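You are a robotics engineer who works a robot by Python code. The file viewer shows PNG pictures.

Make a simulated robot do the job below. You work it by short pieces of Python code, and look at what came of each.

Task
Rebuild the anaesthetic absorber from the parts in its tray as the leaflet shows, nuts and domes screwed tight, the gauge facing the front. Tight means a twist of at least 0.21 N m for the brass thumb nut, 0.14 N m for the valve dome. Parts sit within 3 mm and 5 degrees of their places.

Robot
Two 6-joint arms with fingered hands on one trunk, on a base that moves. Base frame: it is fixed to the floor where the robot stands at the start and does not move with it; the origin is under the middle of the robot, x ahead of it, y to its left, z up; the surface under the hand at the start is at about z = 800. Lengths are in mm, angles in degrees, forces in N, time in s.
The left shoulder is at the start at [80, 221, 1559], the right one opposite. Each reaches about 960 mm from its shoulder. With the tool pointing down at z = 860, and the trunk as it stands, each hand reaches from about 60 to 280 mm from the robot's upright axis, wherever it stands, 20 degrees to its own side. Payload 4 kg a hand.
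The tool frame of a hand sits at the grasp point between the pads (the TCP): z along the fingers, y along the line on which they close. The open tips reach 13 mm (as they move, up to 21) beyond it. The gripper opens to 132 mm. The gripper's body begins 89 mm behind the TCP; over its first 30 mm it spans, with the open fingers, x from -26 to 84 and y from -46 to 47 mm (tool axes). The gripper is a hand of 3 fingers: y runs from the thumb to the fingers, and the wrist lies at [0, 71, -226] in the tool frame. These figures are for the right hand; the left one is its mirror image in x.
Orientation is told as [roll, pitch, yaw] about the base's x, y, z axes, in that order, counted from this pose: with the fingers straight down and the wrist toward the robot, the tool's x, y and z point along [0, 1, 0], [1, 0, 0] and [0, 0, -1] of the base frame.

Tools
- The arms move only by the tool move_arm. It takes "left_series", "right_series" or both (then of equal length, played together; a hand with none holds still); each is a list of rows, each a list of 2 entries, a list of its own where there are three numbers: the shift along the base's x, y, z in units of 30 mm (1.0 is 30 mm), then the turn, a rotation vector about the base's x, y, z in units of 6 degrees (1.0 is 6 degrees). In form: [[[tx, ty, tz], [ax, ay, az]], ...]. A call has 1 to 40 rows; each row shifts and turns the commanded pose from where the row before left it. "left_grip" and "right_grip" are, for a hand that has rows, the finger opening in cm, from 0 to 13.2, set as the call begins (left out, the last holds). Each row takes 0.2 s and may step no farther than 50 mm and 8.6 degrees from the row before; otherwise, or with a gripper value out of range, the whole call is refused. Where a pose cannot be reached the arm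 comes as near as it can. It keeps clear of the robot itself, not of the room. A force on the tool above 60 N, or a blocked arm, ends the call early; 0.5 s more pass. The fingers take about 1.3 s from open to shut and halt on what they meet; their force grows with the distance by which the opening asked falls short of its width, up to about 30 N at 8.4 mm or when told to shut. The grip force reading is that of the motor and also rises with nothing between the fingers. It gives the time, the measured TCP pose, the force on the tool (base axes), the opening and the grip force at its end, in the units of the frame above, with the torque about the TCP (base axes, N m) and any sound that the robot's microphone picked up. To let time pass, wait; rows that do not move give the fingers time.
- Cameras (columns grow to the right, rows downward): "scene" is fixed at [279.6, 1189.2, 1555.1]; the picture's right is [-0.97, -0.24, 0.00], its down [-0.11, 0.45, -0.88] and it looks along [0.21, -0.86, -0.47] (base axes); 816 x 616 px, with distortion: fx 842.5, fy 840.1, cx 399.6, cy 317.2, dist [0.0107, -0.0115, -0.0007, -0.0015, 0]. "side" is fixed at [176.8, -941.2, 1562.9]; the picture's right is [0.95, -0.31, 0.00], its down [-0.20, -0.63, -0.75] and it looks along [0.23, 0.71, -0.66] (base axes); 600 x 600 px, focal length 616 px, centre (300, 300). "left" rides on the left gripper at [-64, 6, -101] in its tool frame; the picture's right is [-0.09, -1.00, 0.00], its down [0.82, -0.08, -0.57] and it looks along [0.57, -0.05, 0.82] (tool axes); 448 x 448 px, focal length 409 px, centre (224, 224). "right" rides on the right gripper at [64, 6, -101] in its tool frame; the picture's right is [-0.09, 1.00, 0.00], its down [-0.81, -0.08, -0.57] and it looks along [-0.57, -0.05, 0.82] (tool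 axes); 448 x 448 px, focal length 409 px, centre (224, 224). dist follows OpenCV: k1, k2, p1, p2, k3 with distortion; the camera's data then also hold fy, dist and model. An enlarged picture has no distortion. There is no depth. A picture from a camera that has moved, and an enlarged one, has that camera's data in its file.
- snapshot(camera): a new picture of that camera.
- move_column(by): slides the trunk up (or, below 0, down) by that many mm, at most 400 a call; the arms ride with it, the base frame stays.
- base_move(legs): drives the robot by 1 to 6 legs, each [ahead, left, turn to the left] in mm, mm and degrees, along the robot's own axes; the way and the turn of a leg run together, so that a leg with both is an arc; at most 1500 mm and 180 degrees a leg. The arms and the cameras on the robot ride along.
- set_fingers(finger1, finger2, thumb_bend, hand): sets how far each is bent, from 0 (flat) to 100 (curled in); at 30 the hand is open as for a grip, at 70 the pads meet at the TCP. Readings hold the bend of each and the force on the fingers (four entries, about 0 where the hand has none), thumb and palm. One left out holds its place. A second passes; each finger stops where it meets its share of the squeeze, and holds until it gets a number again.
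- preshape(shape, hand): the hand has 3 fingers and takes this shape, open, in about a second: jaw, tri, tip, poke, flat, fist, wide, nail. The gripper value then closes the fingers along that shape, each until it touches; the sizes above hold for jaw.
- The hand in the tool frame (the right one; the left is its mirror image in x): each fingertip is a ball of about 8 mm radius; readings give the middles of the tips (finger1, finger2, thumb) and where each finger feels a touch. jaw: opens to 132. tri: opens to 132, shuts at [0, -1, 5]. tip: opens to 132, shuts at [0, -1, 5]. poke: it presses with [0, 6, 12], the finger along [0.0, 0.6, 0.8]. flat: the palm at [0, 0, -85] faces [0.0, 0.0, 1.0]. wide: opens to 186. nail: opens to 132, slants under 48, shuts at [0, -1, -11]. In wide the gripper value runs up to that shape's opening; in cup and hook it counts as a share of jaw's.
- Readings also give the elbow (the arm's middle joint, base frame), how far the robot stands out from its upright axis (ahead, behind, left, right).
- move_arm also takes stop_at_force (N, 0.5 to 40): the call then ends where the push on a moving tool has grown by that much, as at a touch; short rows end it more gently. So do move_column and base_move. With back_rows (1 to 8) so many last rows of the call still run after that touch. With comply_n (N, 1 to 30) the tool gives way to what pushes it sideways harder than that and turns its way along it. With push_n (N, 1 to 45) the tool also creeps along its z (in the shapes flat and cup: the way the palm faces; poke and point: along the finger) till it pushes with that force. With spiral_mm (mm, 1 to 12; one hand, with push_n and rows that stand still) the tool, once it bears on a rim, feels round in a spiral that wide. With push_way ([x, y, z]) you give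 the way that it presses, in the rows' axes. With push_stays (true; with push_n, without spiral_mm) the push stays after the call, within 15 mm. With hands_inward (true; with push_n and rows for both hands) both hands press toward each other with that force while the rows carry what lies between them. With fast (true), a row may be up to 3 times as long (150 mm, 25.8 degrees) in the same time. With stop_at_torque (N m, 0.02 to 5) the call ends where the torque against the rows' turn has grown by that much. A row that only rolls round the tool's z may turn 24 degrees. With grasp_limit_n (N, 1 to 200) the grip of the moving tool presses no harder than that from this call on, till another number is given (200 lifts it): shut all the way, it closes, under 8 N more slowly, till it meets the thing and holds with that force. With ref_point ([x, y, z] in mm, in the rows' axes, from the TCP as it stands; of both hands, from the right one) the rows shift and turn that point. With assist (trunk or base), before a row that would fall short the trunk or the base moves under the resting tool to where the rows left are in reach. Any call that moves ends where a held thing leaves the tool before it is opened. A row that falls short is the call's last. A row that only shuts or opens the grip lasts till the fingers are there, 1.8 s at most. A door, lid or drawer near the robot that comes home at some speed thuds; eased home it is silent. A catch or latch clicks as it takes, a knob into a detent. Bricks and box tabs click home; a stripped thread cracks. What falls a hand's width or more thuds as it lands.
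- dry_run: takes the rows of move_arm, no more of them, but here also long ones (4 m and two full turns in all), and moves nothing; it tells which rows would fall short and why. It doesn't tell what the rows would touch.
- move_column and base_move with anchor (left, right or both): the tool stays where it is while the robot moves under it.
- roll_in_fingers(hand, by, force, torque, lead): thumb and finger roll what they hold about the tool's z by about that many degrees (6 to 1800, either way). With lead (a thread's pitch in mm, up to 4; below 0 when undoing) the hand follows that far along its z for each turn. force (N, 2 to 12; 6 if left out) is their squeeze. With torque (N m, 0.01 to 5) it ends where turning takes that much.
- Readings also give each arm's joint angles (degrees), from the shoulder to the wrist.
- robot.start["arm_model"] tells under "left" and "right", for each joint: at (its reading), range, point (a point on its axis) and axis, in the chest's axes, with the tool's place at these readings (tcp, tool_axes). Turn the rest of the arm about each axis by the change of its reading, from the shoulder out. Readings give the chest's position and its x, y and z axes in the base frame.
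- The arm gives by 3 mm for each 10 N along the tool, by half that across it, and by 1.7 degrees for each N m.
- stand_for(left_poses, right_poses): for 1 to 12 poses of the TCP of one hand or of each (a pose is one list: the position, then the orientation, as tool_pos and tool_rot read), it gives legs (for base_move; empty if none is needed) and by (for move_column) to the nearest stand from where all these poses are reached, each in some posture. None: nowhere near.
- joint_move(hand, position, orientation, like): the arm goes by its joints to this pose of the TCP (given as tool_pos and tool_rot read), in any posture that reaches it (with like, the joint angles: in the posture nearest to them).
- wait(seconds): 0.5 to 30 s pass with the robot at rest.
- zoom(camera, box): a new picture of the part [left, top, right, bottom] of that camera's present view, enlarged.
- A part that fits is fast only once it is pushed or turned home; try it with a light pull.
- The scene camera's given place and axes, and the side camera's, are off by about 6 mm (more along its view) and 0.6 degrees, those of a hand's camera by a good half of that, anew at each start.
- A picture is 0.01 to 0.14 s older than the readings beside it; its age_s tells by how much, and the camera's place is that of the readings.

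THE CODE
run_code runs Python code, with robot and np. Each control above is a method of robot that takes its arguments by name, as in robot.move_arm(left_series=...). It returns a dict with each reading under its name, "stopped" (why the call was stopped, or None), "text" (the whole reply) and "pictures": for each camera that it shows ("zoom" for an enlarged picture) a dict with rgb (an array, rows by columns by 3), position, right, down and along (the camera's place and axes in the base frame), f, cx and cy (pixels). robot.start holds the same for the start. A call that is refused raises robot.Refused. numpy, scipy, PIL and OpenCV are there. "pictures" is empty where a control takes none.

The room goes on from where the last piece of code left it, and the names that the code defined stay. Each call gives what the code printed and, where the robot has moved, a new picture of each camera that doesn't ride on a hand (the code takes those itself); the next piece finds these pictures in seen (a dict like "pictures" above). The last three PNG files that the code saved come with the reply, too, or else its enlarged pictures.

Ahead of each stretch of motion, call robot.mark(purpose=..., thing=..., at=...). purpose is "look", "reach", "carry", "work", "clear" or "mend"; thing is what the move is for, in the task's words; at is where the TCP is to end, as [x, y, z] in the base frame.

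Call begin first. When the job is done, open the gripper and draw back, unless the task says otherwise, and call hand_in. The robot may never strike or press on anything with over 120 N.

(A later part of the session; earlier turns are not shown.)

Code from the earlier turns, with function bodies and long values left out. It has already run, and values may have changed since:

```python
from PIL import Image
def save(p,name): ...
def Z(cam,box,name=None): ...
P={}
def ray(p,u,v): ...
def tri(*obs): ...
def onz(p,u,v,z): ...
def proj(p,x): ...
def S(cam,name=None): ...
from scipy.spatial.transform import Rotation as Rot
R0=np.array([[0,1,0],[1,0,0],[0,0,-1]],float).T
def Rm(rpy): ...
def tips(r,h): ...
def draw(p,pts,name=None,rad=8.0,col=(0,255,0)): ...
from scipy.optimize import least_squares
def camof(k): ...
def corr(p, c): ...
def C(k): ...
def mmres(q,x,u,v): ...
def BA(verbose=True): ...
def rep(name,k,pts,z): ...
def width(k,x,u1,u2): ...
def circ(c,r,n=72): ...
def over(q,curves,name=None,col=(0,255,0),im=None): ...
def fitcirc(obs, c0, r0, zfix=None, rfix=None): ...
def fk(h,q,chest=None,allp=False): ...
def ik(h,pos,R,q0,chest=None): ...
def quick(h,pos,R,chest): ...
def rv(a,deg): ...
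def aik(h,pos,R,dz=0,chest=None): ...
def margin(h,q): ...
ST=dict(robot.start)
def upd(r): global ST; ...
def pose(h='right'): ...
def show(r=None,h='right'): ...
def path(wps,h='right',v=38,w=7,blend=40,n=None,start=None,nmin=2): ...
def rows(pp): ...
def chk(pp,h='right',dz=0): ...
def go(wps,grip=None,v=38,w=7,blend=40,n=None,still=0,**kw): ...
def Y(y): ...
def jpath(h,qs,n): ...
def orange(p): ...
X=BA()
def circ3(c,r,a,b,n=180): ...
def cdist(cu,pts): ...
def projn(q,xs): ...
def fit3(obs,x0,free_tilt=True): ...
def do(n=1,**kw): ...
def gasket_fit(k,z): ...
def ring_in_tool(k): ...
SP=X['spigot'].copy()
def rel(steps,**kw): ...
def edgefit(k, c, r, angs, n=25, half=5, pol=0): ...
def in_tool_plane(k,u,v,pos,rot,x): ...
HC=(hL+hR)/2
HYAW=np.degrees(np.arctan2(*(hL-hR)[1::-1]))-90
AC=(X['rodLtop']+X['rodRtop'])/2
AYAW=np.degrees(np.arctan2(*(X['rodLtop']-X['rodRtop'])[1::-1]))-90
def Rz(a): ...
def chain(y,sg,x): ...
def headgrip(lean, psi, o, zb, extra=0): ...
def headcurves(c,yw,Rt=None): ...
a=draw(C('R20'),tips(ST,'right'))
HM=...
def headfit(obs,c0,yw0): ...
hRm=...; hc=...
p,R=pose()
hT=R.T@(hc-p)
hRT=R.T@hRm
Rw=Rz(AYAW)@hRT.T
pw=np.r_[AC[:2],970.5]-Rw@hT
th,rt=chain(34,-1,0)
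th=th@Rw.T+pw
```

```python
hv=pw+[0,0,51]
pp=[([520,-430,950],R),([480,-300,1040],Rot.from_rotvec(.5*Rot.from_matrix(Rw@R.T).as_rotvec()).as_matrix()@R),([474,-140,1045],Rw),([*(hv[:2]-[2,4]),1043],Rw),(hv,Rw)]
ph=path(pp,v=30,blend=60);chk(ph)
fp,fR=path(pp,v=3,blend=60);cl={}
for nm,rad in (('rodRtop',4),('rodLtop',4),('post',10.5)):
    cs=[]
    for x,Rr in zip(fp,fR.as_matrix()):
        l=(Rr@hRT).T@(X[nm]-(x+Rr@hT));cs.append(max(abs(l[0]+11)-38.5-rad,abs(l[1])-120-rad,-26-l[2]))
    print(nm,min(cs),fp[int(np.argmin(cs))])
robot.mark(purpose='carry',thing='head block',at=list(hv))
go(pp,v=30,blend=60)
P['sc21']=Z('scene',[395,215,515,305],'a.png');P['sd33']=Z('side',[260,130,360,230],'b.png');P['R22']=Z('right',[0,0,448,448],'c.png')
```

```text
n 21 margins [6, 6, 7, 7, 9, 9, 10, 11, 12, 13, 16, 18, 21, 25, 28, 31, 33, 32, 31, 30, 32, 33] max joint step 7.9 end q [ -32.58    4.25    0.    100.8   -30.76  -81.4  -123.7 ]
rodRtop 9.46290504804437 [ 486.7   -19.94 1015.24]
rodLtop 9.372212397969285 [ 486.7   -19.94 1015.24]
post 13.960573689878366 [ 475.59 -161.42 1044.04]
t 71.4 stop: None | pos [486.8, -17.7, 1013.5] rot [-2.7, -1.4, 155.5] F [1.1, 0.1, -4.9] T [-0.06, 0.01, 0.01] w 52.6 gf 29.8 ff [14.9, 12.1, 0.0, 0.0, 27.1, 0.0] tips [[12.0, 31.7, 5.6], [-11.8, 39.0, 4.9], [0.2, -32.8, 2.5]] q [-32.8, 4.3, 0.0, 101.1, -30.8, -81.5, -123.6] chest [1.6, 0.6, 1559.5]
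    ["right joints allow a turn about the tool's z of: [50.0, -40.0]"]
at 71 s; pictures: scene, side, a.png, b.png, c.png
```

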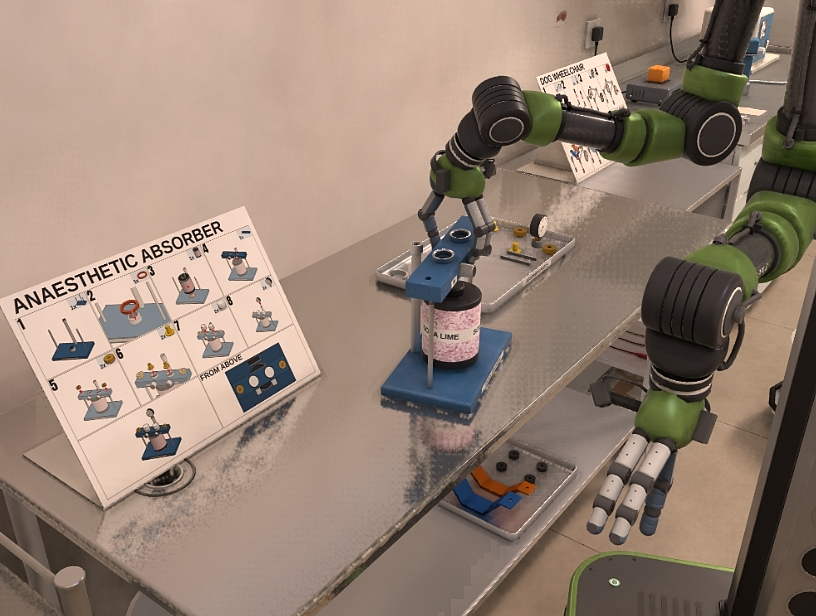

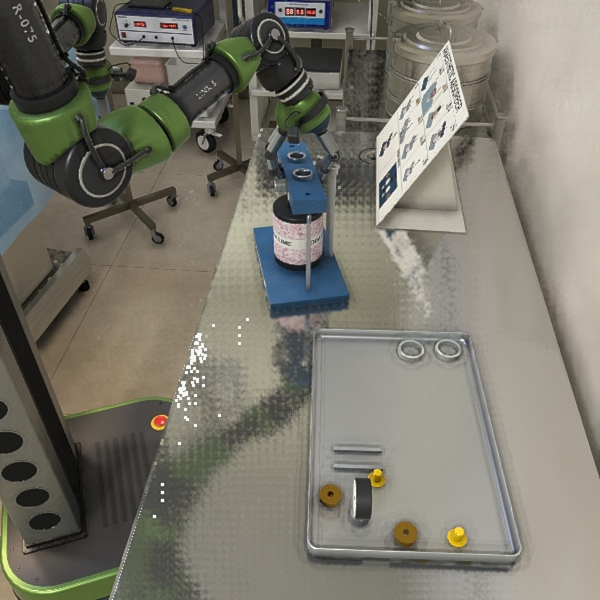

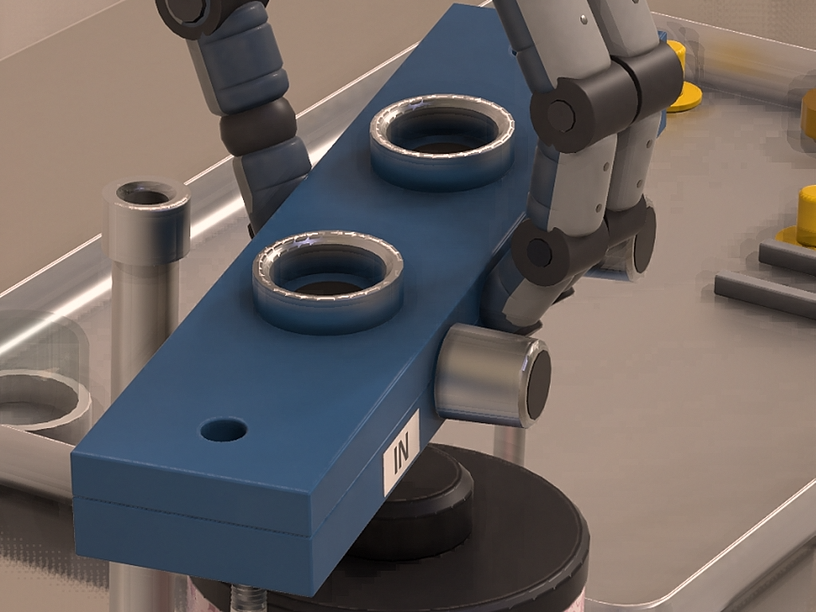

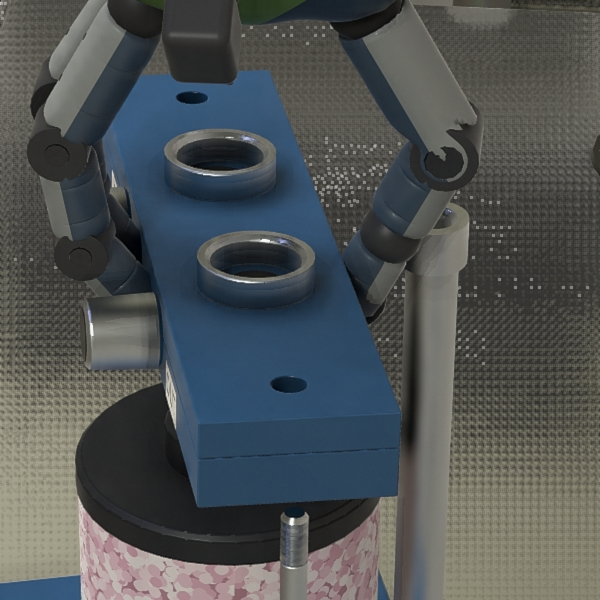

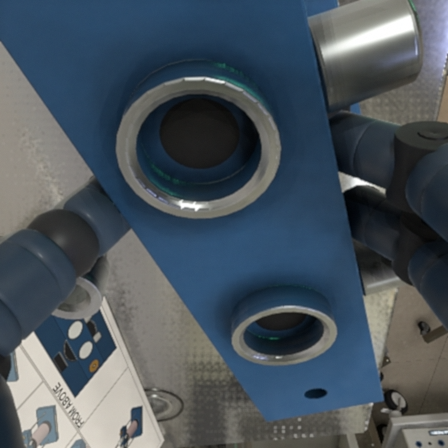

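```python
hc,hRm=headfit([('sc21','tBL',72,453),('sc21','tFL',311,492),('sc21','bFL',313,594),('sc21','bBL',76,555),('sc21','hL',224,429),('sc21','sL',328,265),('sc21','sR',443,125),('sc21','tBR',454,3),
('sd33','tFR',199,423),('sd33','tBR',399,414),('sd33','bFR',197,507),('sd33','bBR',396,496),('sd33','tBL',270,71),('sd33','hR',288,384),('sd33','hL',192,98),('sd33','sR',256,257),('sd33','sL',220,151)],AC+[0,0,35],AYAW)
for s,nm in ((1,'rodLtop'),(-1,'rodRtop')): print(nm,hc+hRm@np.array([0,100*s,-26])-X[nm])
p,R=pose();print('in-hand change',Rot.from_matrix(hRm.T@R@hRT).inv().as_rotvec(degrees=True),R.T@(hc-p)-hT)
```

```text
head [ 487.67   -5.53 1019.84   -4.33    1.75  -10.15] res [0.12 0.56 0.57 0.41 0.06 0.34 0.13 0.31 0.06 0.22 0.32 0.59 0.51 0.12
 0.07 0.39 0.05]
rodLtop [ 5.2  -2.27  0.26]
rodRtop [-2.88 -0.61 15.43]
in-hand change [-4.52  1.84 -2.54] [ 0.77 -2.79 -0.12]
at 71 s; pictures: none, as the robot has not moved
```

```python
def align_rows(hc,hRm,target_c,target_R,n):
    p,R=pose();dR=target_R@hRm.T;p2=target_c+dR@(p-hc)
    d=p2-p;w=Rot.from_matrix(dR).as_rotvec(degrees=True);print('shift',d,'turn',w)
    return d,w,p2,dR@R
d,w,p2,R2=align_rows(hc,hRm,np.r_[AC[:2],986.1+26+5],Rz(AYAW+.3)@rv([1,0,0],.5),3)
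th,rt=chain(33,-1,0);th=th@R2.T+p2-[0,0,46]
print('thumb-post',(np.hypot(np.maximum(0,th[:,2]-1018.6),np.maximum(0,np.linalg.norm(th[:,:2]-X['post'][:2],axis=1)-10.5))-rt).min())
robot.mark(purpose='carry',thing='head block',at=list(p2))
rel([(0,0,0.5,w[0]*.4,w[1]*.3,0),(d[0]*.5,d[1]*.5,d[2]*.5-.5,w[0]*.4,w[1]*.4,w[2]*.5),(d[0]*.5,d[1]*.5,d[2]*.5,w[0]*.2,w[1]*.3,w[2]*.5)])
P['sc22']=Z('scene',[395,213,515,303],'a.png');P['sd34']=Z('side',[260,130,360,230],'b.png')
```

```text
shift [-1.42  0.17 -3.69] turn [ 4.5  -2.47  2.72]
thumb-post 9.537090907554795
t 72.6 stop: None | pos [485.5, -18.5, 1009.5] rot [-7.5, -0.8, 158.4] F [-0.2, 0.5, -5.5] T [-0.06, -0.01, 0.0] w 52.8 gf 30.1 ff [14.8, 11.9, 0.0, 0.1, 26.7, 0.1] tips [[12.0, 31.7, 5.6], [-11.6, 38.2, 4.8], [0.2, -32.8, 2.5]] q [-31.1, 1.0, 0.0, 103.7, -27.1, -75.3, -124.5] chest [1.6, 0.6, 1559.5]
    ["right joints allow a turn about the tool's z of: [60.0, -40.0]"]
at 73 s; pictures: scene, side, a.png, b.png
```

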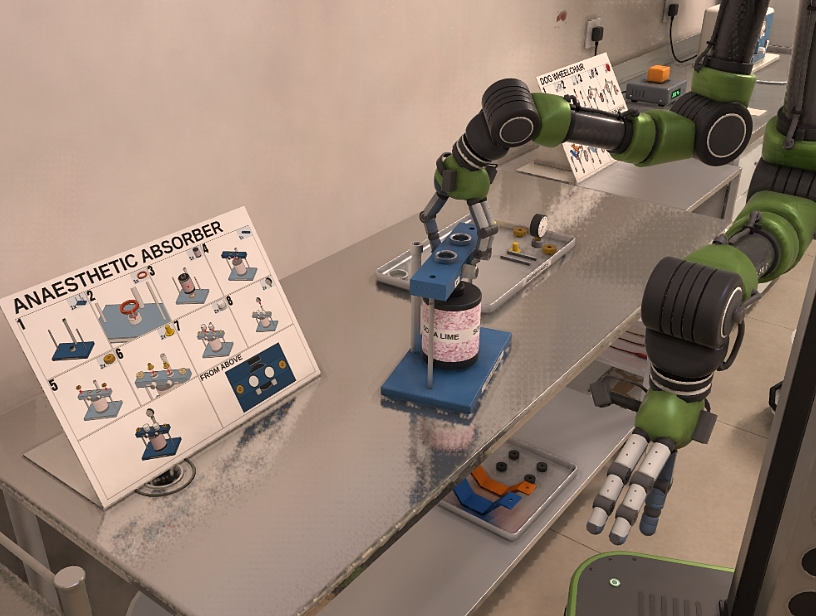

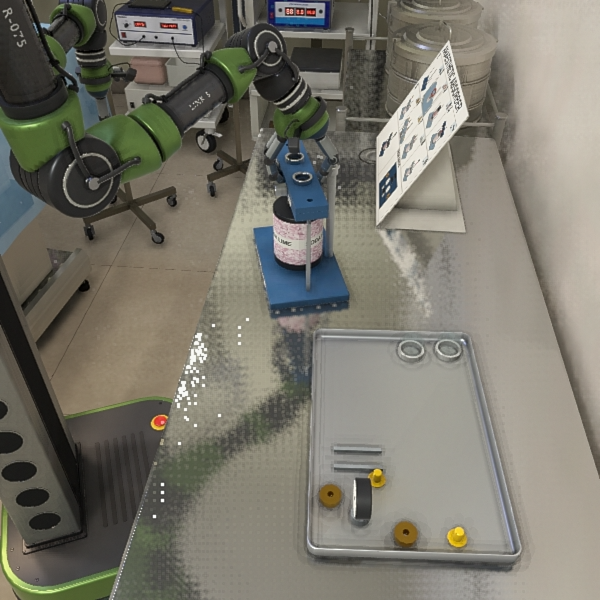

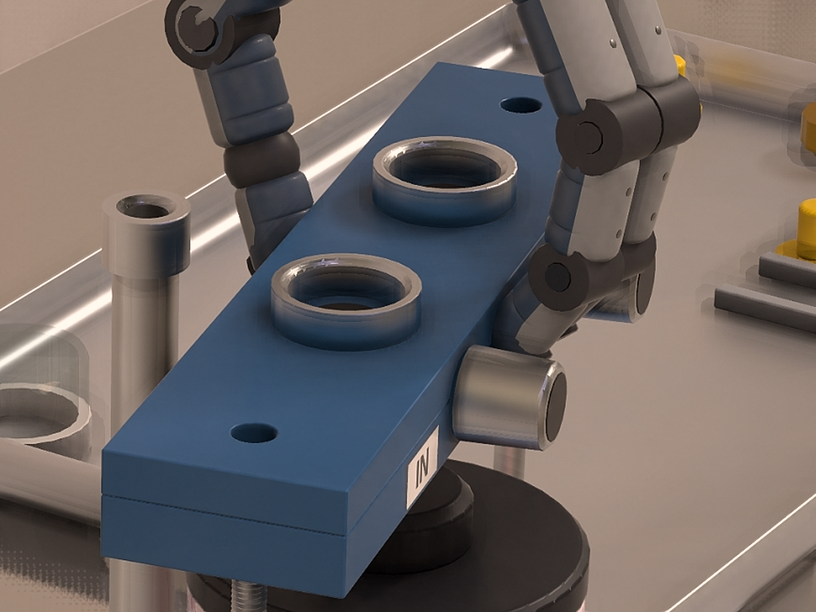

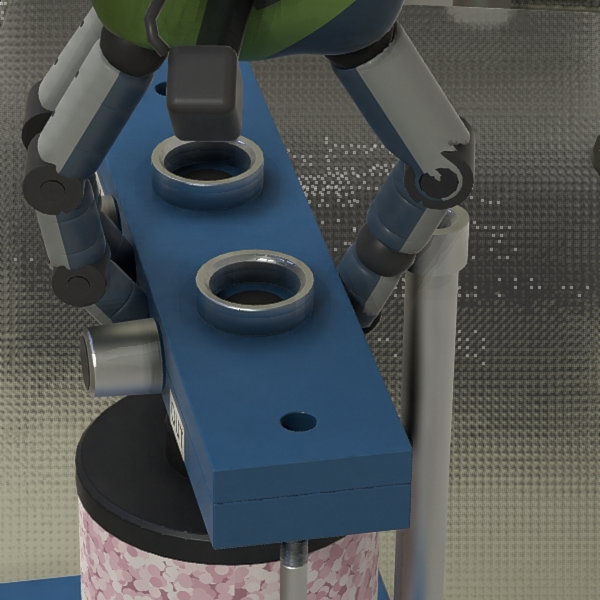

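```python
hc,hRm=headfit([('sc22','tBL',104,450),('sc22','tFL',348,492),('sc22','bFL',344,598),('sc22','bBL',101,556),('sc22','hL',254,433),('sc22','hR',521,105),('sc22','sL',347,287),('sc22','sR',445,165),('sc22','tBR',438,62),
('sd34','tFR',213,471),('sd34','tBR',412,451),('sd34','bFR',214,549),('sd34','bBR',410,527),('sd34','tBL',247,62),('sd34','hR',298,421),('sd34','sR',255,277),('sd34','sL',207,157)],AC+[0,0,31],AYAW)
for s,nm in ((1,'rodLtop'),(-1,'rodRtop')): print(nm,hc+hRm@np.array([0,100*s,-26])-X[nm])
d,w,p2,R2=align_rows(hc,hRm,np.r_[AC[:2],hc[2]],Rz(AYAW),3)
```

```text
head [ 485.64   -6.04 1015.58   -0.16    0.29   -7.3 ] res [0.46 0.51 0.58 0.85 0.19 0.43 0.74 0.45 0.53 0.37 0.23 0.31 0.89 1.9
 0.19 0.82 0.58]
rodLtop [-0.49 -0.05  3.18]
rodRtop [ 0.72 -0.38  3.82]
shift [-0.3   0.17 -0.03] turn [ 0.12 -0.3  -0.35]
at 73 s; pictures: none, as the robot has not moved
```

```python
robot.mark(purpose='carry',thing='head block',at=[485.3,-18.3,964])
r=rel([(-.2,.2,-2.5,.2,-.2,-.2)]+[(0,0,-4,.1,0,0)]*3+[(0,0,-5)]*5+[(0,0,-3)]*4,stop_at_force=10)
P['sc23']=Z('scene',[395,240,515,330],'a.png');P['sd35']=Z('side',[260,145,360,245],'b.png')
```

```text
t 74.7 stop: stopped in row 8 (right hand): the force on the tool changed by as much as was asked; the commanded pose now lies on the row's line, as far along as the tool got | pos [485.9, -17.7, 989.5] rot [-8.1, -0.8, 158.4] F [-1.2, -0.7, -2.0] T [-0.09, 0.0, 0.02] w 52.8 gf 30.1 ff [16.1, 12.3, 0.1, 0.0, 27.8, 0.0] tips [[12.0, 31.7, 5.6], [-11.6, 38.2, 4.8], [-0.6, -33.2, 3.3]] q [-31.0, 0.5, 0.0, 100.8, -27.3, -71.9, -122.7] chest [1.2, 0.4, 1559.4]
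    ["right joints allow a turn about the tool's z of: [70.0, -40.0]", "stopped in row 8 (right hand): the force on the tool changed by as much as was asked; the commanded pose now lies on the row's line, as far along as the tool got"]
at 75 s; pictures: scene, side, a.png, b.png
```

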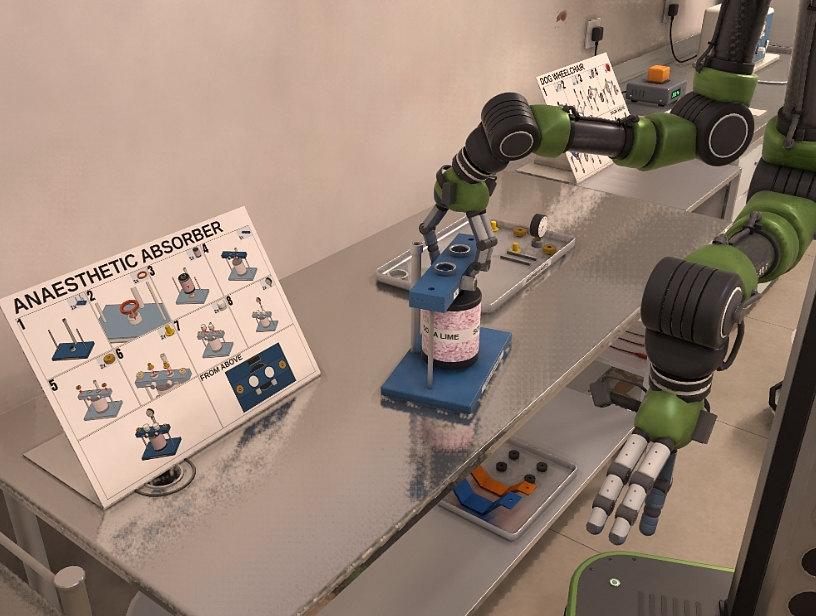

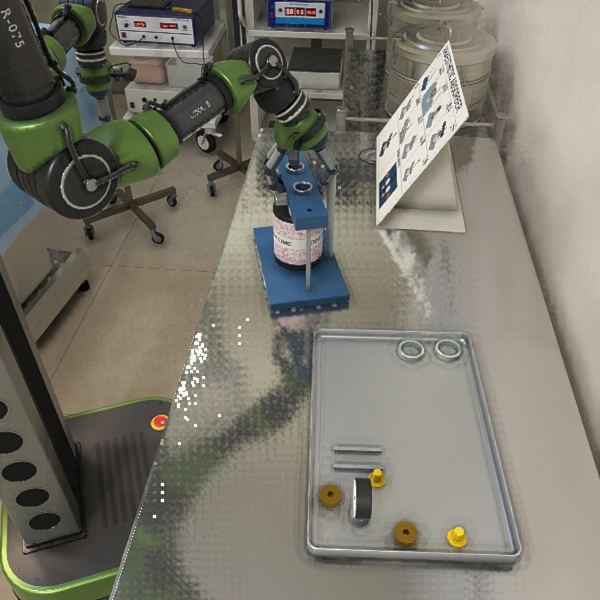

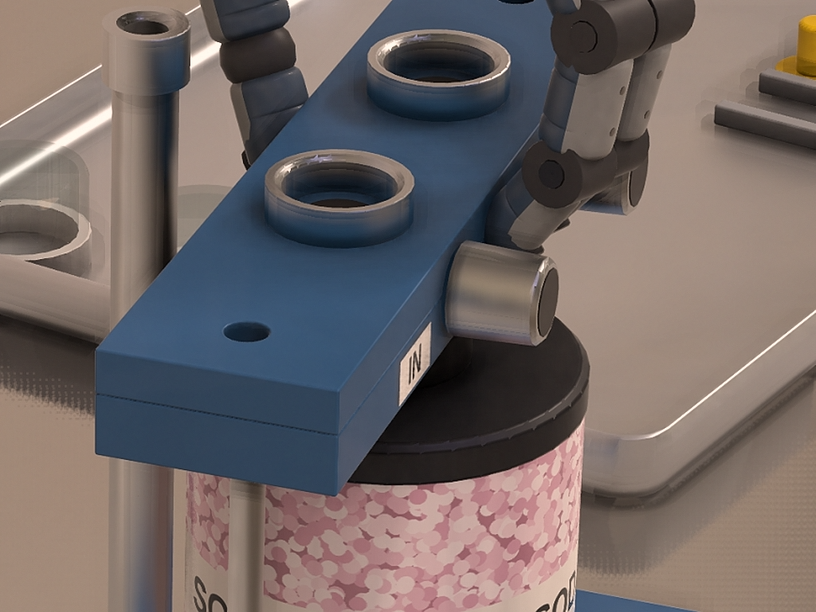

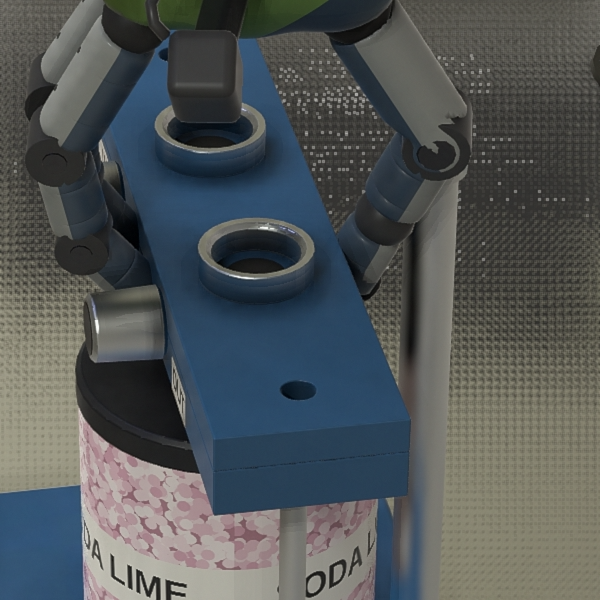

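```python
hc,hRm=headfit([('sc23','tBL',97,349),('sc23','tFL',339,389),('sc23','bFL',335,495),('sc23','bBL',95,454),('sc23','hL',246,331),('sc23','sL',340,183),('sc23','sR',439,58),
('sd35','tFR',213,439),('sd35','tBR',410,420),('sd35','bFR',214,515),('sd35','bBR',408,495),('sd35','hR',298,390),('sd35','sR',256,246),('sd35','sL',210,126)],AC+[0,0,10],AYAW)
for s,nm in ((1,'rodLtop'),(-1,'rodRtop')): print(nm,hc+hRm@np.array([0,100*s,-26])-X[nm])
d,w,p2,R2=align_rows(hc,hRm,np.r_[AC[:2],hc[2]],Rz(AYAW),3)
```

```text
head [486.37  -4.9  996.18   0.05   0.2   -7.43] res [0.11 0.33 0.53 0.26 0.2  0.77 0.16 0.48 0.33 0.48 0.49 0.06 0.29 0.64]
rodLtop [  0.53   1.15 -15.86]
rodRtop [  1.26   0.88 -15.95]
shift [-1.01 -0.99  0.02] turn [-0.08 -0.19 -0.22]
at 75 s; pictures: none, as the robot has not moved
```

```python
r=rel([(-.6,-.6,0.5,0,0,-.1),(-.5,-.5,0,0,0,-.1),(0,0,-1.5)]+[(0,0,-3)]*3+[(0,0,-2.5)]*8,stop_at_force=12)
P['sc24']=Z('scene',[395,245,515,335],'a.png');P['sd36']=Z('side',[260,155,360,255],'b.png')
```

```text
t 77.8 stop: None | pos [484.4, -19.4, 964.5] rot [-8.6, -0.9, 158.1] F [-2.3, -1.5, 3.6] T [-0.06, -0.05, 0.09] w 52.4 gf 29.8 ff [16.2, 12.9, 0.0, 0.1, 27.5, 0.0] tips [[12.0, 31.7, 5.6], [-11.6, 38.2, 4.8], [-0.6, -33.2, 3.3]] q [-30.8, 0.1, 0.0, 96.8, -27.8, -67.7, -120.2] chest [0.4, 0.4, 1560.4]
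    ["right joints allow a turn about the tool's z of: [80.0, -40.0]"]
at 78 s; pictures: scene, side, a.png, b.png
```

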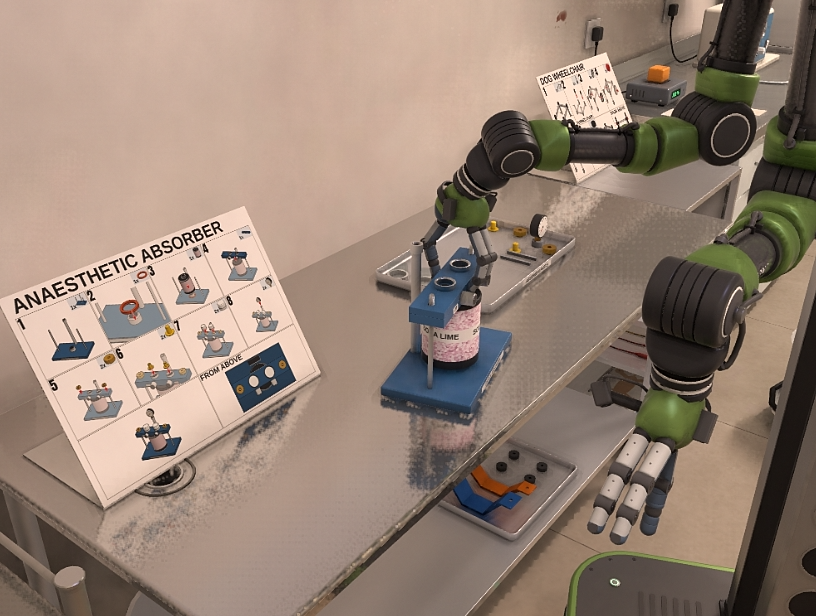

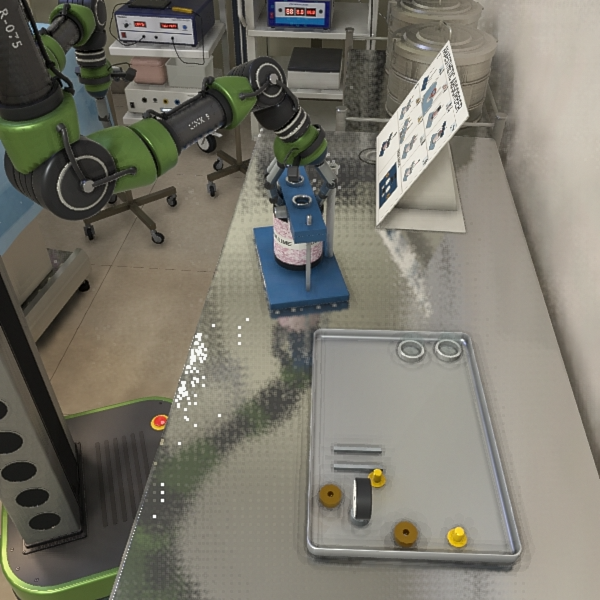

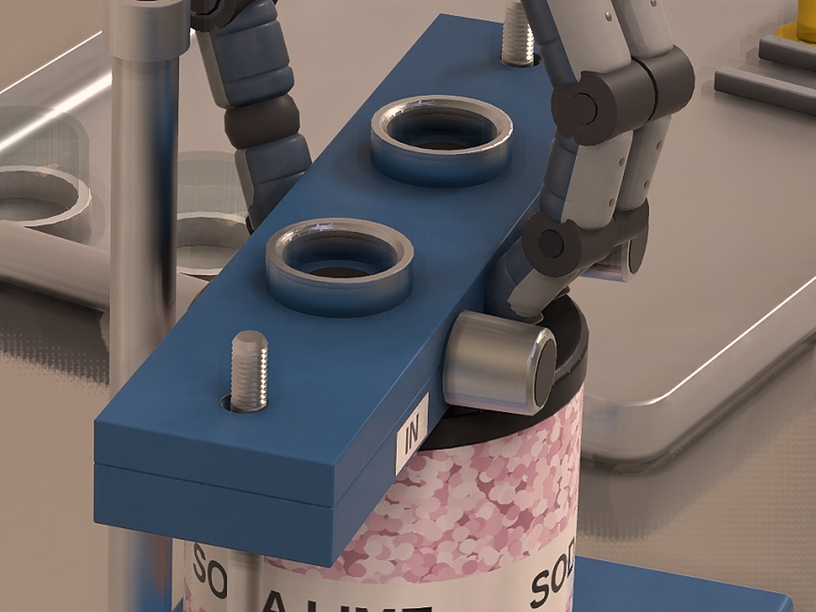

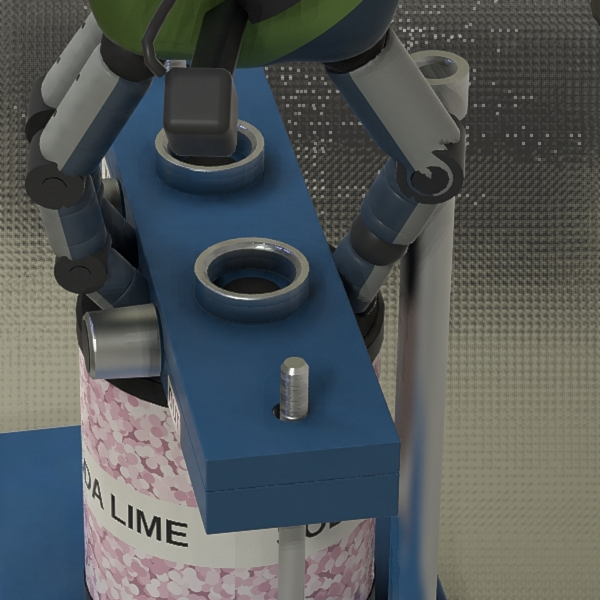

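```python
hc,hRm=headfit([('sc24','tBL',95,421),('sc24','tFL',334,465),('sc24','bFL',331,567),('sc24','bBL',94,523),('sc24','sL',340,252),('sc24','sR',442,125),('sc24','tBR',439,15),
('sd36','tFR',205,461),('sd36','tBR',400,444),('sd36','bFR',206,535),('sd36','bBR',398,516),('sd36','sR',252,268),('sd36','tBL',261,67)],AC-[0,0,15],AYAW)
for s,nm in ((1,'rodLtop'),(-1,'rodRtop')): print(nm,hc+hRm@np.array([0,100*s,0])-X[nm])
P['sc25']=Z('scene',[421,288,443,310],'a.png')
print(proj(C('sc25'),X['rodLtop']+[-3.7,0,0]),proj(C('sc25'),X['rodLtop']+[-3.7,0,-10]))
```

```text
head [485.76  -9.73 968.69  -1.34   2.    -8.76] res [1.91 1.24 0.98 2.14 0.53 1.52 2.7  0.95 0.78 0.48 2.22 1.76 4.99]
rodLtop [  2.21  -4.05 -19.79]
rodRtop [ -1.47  -3.64 -15.01]
[440.58 241.29] [438.47 333.33]
at 78 s; pictures: a.png
```

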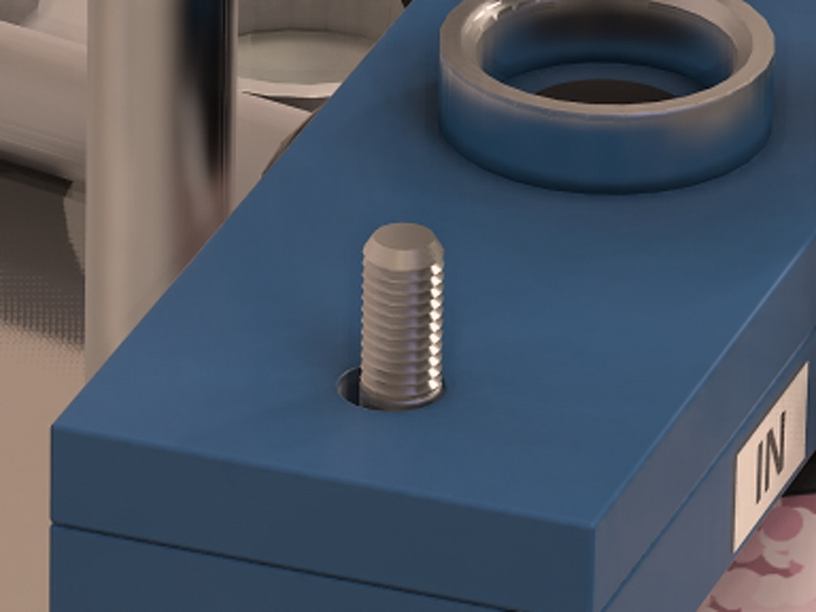

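```python
hc,hRm=headfit([('sc24','tBL',95,421),('sc24','tFL',334,465),('sc24','bFL',331,567),('sc24','bBL',94,523),('sc24','sL',340,252),('sc24','sR',442,125),('sc24','tBR',439,15),
('sd36','tFR',205,461),('sd36','tBR',400,444),('sd36','bFR',206,535),('sd36','bBR',398,516),('sd36','sR',252,268)],AC-[0,0,15],AYAW)
for s,nm in ((1,'rodLtop'),(-1,'rodRtop')): print(nm,hc+hRm@np.array([0,100*s,0])-X[nm])
print(tri((C('sc24'),250,338),(C('sd36'),172,62)),onz(C('sd36'),294,363,986.04),onz(C('sc24'),250,338,986.1),X['rodLtop'],X['rodRtop'])
P['sc26']=Z('scene',[375,310,525,422]);P['sd37']=Z('side',[245,210,355,320])
cur=[circ(X['rodLbase'],4),circ(X['rodRbase'],4),circ(X['postbase'],8),circ(X['cFL'],1),circ(X['cFR'],1),circ(X['cBL'],1),circ([*SP[:2],826.2],47.8)]
over(C('sc26'),cur,'a.png');over(C('sd37'),cur,'b.png');
```

```text
head [485.35  -5.6  969.63   0.15   0.2   -8.1 ] res [0.19 0.3  0.45 0.33 0.43 0.1  0.28 0.62 0.56 0.35 0.49 0.2 ]
rodLtop [  0.75   0.26 -16.23]
rodRtop [ -0.83   0.31 -16.68]
(array([497.84,  83.56, 979.54]), [3.0373252017646406, 3.0373252017645678]) [ 471.95 -105.17  986.04] [498.54  93.71 986.1 ] [498.69  93.14 986.13] [ 472.09 -104.91  986.04]
at 78 s; pictures: a.png, b.png
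```

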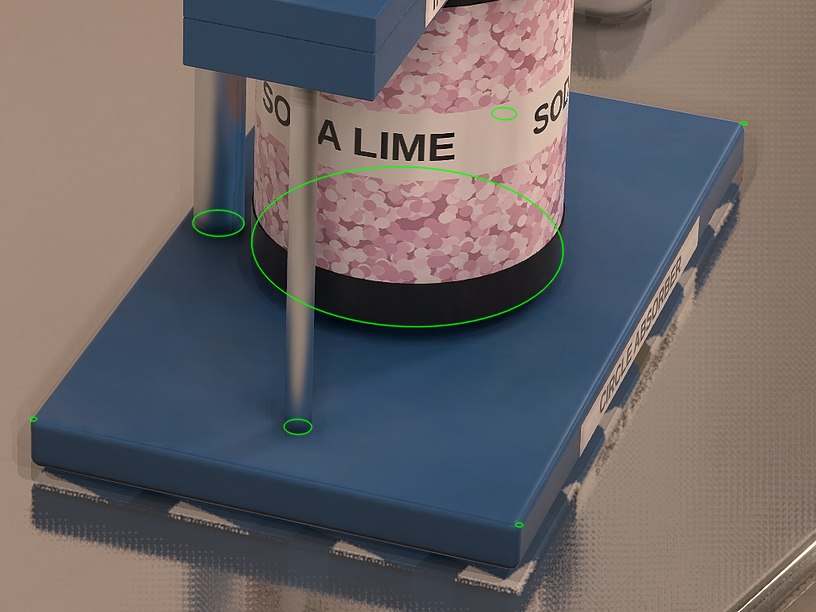

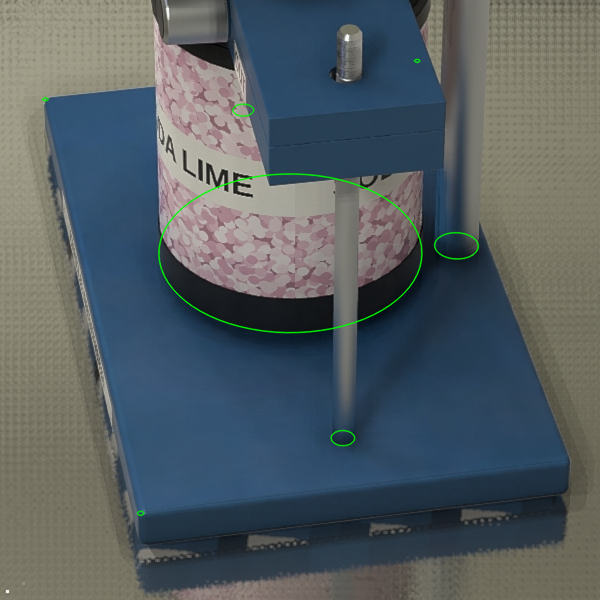

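```python
NA=X['nutA'].copy();NB=X['nutB'].copy()
robot.mark(purpose='clear',thing='head block',at=[484,-22,1040])
rel([(0,0,.5),(0,0,.5),(0,0,0)],grip=68)
pp=[([483,-23,1045],None),([420,-250,1020],Y(115)),([*NA[:2],950],Y(70)),([*NA[:2],903],Y(70))]
chk(path(pp,v=44,w=7.5,blend=45))
robot.mark(purpose='reach',thing='brass thumb nut',at=[*NA[:2],903])
go(pp,v=44,w=7.5,blend=45)
r=upd(robot.preshape(shape='tip',hand='right'));show(r)
P['R23']=Z('right',[0,0,448,448]);P['sc27']=Z('scene',[395,245,515,335],'b.png')
cur=[circ(NA,15.5),circ(NA,4),circ(NB,15.5),circ(X['discA'],6)]
Image.fromarray(over(C('R23'),cur)).resize((896,896),Image.LANCZOS).save('a.png')
```

```text
t 80.2 stop: None | pos [484.6, -19.2, 959.2] rot [-8.1, -0.7, 157.9] F [0.7, 0.3, -0.4] T [0.04, -0.03, 0.02] w 68.2 gf 0.1 ff [0.0, 0.0, 0.0, 0.0, 0.1, 0.0] tips [[11.7, 41.2, 4.5], [-12.1, 42.0, 5.5], [-0.1, -43.2, 4.3]] q [-31.0, 0.1, 0.0, 96.2, -28.4, -67.6, -119.8] chest [0.7, -0.2, 1558.0]
    ["right joints allow a turn about the tool's z of: [80.0, -40.0]"]
n 18 margins [47, 45, 41, 36, 32, 29, 27, 26, 24, 24, 25, 26, 27, 29, 30, 30, 32, 36, 37] max joint step 7.0 end q [  36.56    1.36    0.     85.45  -39.25  -77.08 -100.88]
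t 84.3 stop: None | pos [361.8, -517.5, 904.4] rot [-0.2, -0.1, 70.0] F [0.1, 0.1, -0.8] T [0.01, -0.01, 0.01] w 68.3 gf 0.0 ff [0.0, 0.0, 0.0, 0.0, 0.0, 0.0] tips [[11.7, 41.2, 4.5], [-12.1, 42.0, 5.5], [-0.1, -43.2, 4.3]] q [37.1, 0.7, 0.0, 86.5, -38.9, -76.8, -101.3] chest [0.6, -0.1, 1558.9]
    ["right joints allow a turn about the tool's z of: [70.0, -50.0]"]
t 85.2 stop: None | pos [361.9, -517.6, 904.6] rot [-0.3, 0.0, 70.0] F [-0.1, -0.2, -1.5] T [0.0, -0.02, 0.0] w 131.5 gf 0.1 ff [0.0, 0.0, 0.0, 0.0, 0.0, 0.0] tips [[12.0, 72.2, 6.1], [-11.8, 72.7, 5.5], [0.6, -73.6, 4.9]] q [37.0, 0.7, 0.0, 86.6, -38.9, -76.8, -101.3] chest [0.6, -0.3, 1558.9]
at 85 s; pictures: scene, side, b.png, a.png
```

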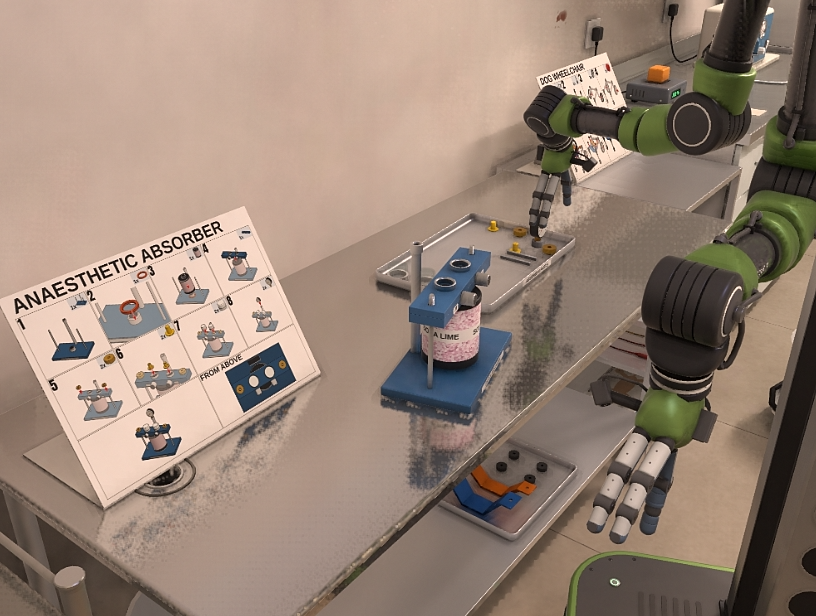

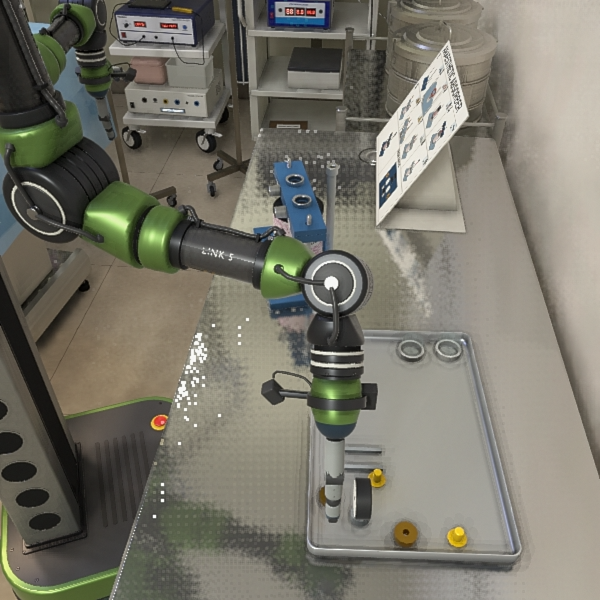

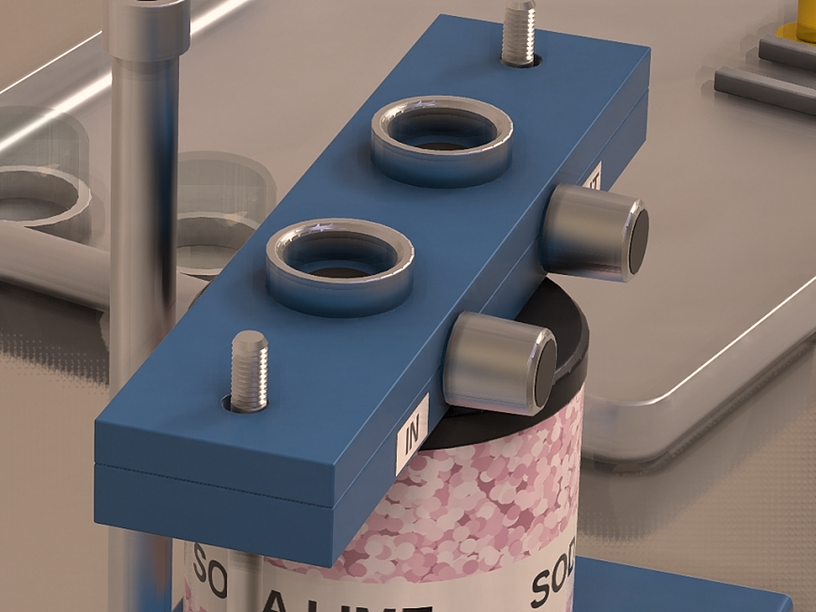

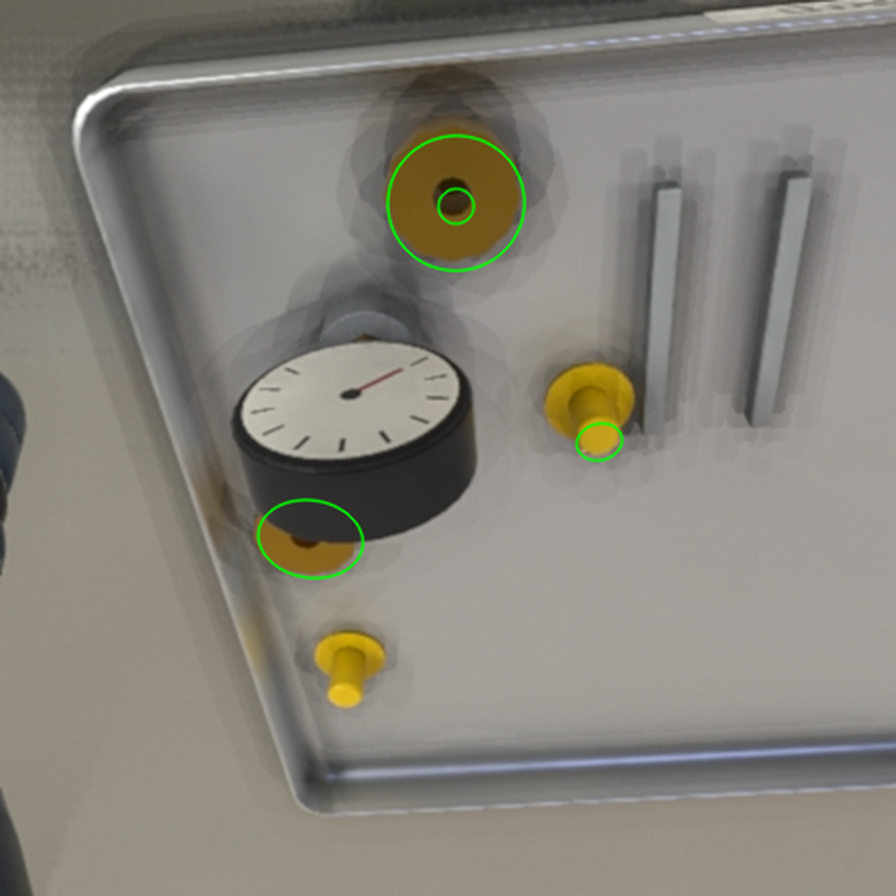

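```python
print(onz(C('R23'),226,98,819.1))
p,R=pose();tg=onz(C('R23'),226,98,819.1)[:2]*.7+NA[:2]*.3
robot.mark(purpose='reach',thing='brass thumb nut',at=[*tg,821.5])
go([([*tg,850],Y(70)),([*tg,822],Y(70))],grip=44,v=16,blend=10,still=1)
P['R24']=Z('right',[60,20,400,360]);P['sc28']=Z('scene',[505,205,585,275],'b.png')
a=draw(C('R24'),tips(ST,'right'));Image.fromarray(over(C('R24'),[circ([*tg,819.1],15.5)],im=a)).resize((896,896),Image.LANCZOS).save('a.png')
```

```text
[ 361.22 -516.71  819.1 ]
t 87.5 stop: None | pos [362.9, -515.2, 820.6] rot [0.1, -0.1, 70.0] F [-0.4, 0.9, 0.2] T [-0.02, 0.02, -0.01] w 44.7 gf 0.1 ff [0.1, 0.0, 0.0, 0.0, 0.0, 0.1] tips [[12.3, 30.8, 4.6], [-11.2, 28.7, 5.1], [0.3, -30.8, 3.9]] q [36.8, 4.8, 0.0, 67.2, -42.3, -65.6, -90.8] chest [0.6, -0.3, 1558.9]
    ["right joints allow a turn about the tool's z of: [290.0, -60.0]"]
at 88 s; pictures: scene, side, b.png, a.png
```

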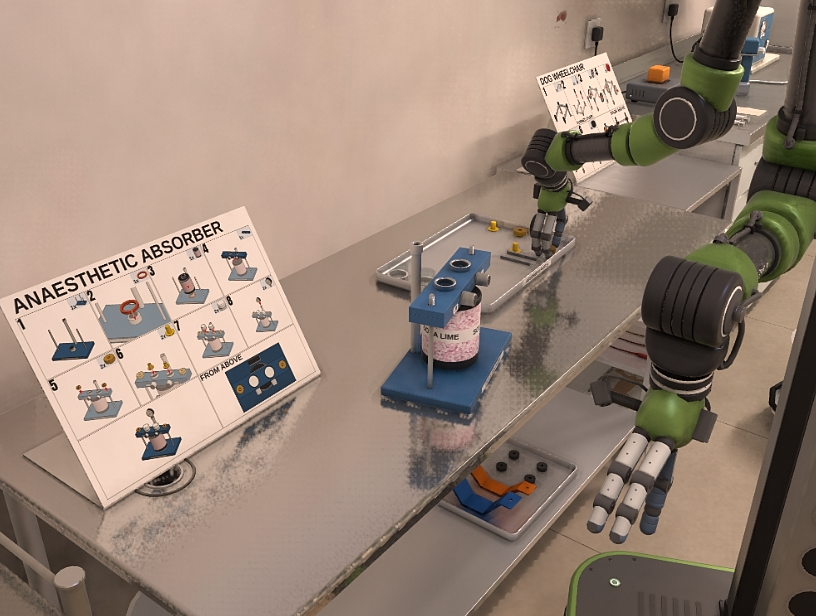

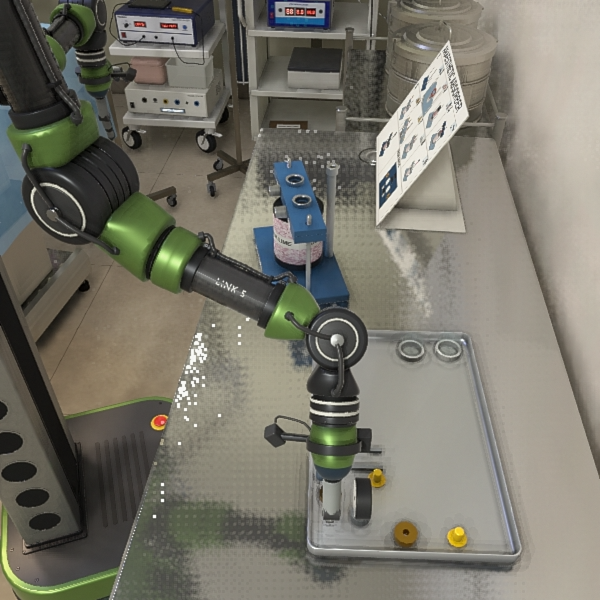

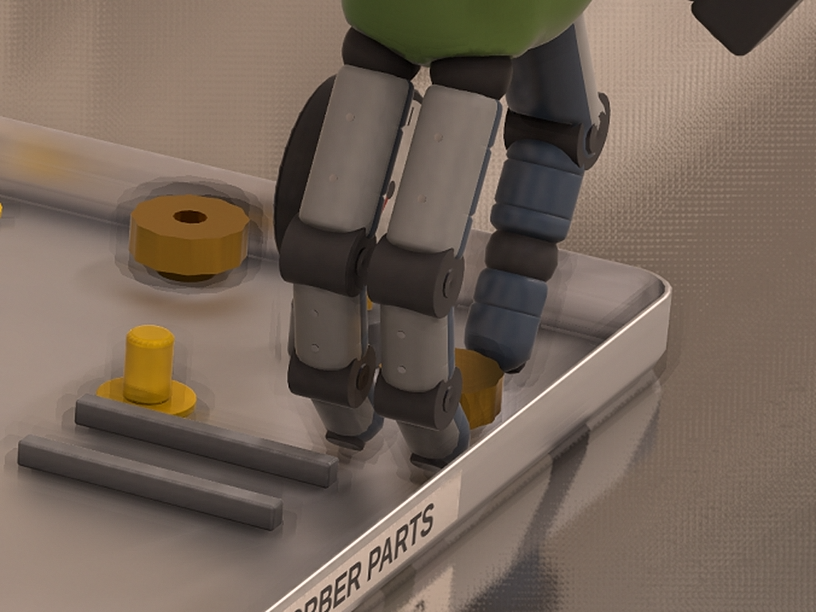

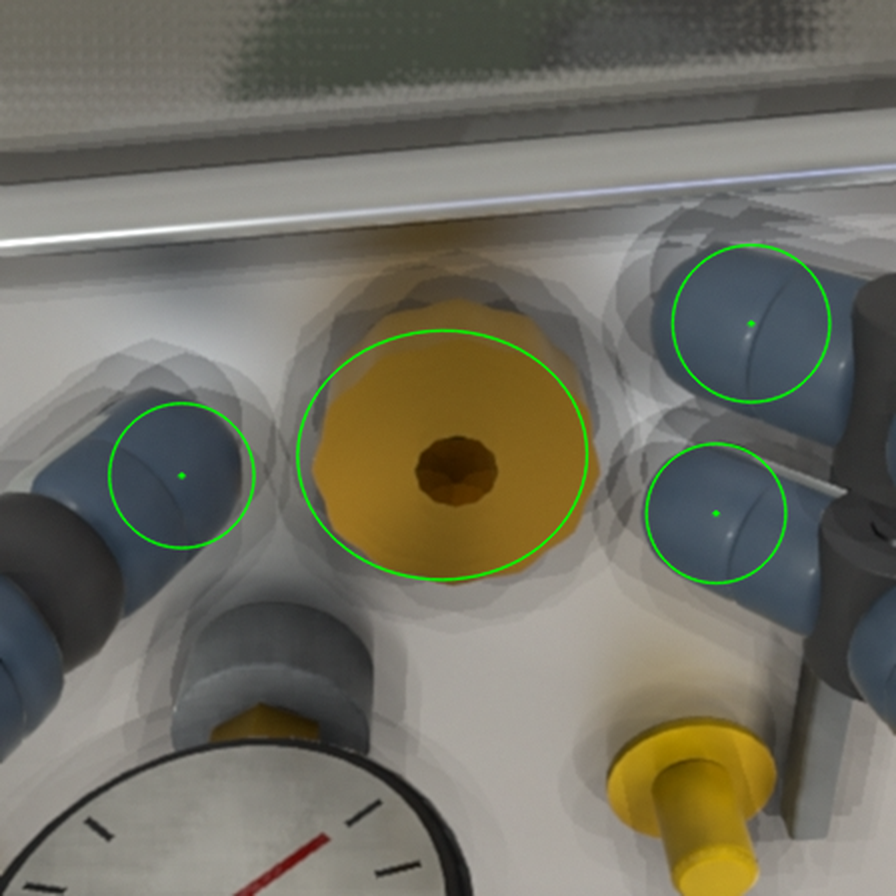

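```python
do(6,grip=0,grasp_limit_n=12)
robot.mark(purpose='carry',thing='brass thumb nut',at=[363,-516,860])
rel([(0,0,3),(0,0,8),(0,0,14),(0,0,14)])
P['R25']=Z('right',[130,70,330,270],'a.png');P['sc29']=Z('scene',[505,195,585,275],'b.png')
```

```text
t 90.2 stop: None | pos [362.9, -515.2, 820.6] rot [0.0, -0.1, 70.0] F [0.6, -0.6, 0.0] T [0.0, 0.02, -0.03] w 21.4 gf 11.5 ff [5.6, 5.0, 0.1, 0.0, 10.5, 0.1] tips [[11.7, 16.1, 5.3], [-11.4, 18.3, 5.1], [0.1, -19.6, 2.3]] q [36.8, 4.8, 0.0, 67.2, -42.3, -65.6, -90.8] chest [0.7, -0.4, 1558.9]
    ["right joints allow a turn about the tool's z of: [290.0, -60.0]"]
t 91.5 stop: None | pos [363.9, -515.8, 859.1] rot [0.0, -0.1, 70.0] F [0.4, 0.5, 0.3] T [0.01, 0.0, -0.03] w 21.4 gf 12.8 ff [5.6, 5.0, 0.0, 0.0, 10.6, 0.1] tips [[11.7, 16.1, 5.3], [-11.4, 18.3, 5.1], [0.1, -19.6, 2.3]] q [36.7, 2.3, 0.0, 77.1, -40.4, -71.1, -96.0] chest [0.5, -0.2, 1558.9]
    ["right joints allow a turn about the tool's z of: [290.0, -60.0]"]
at 92 s; pictures: scene, side, a.png, b.png
```

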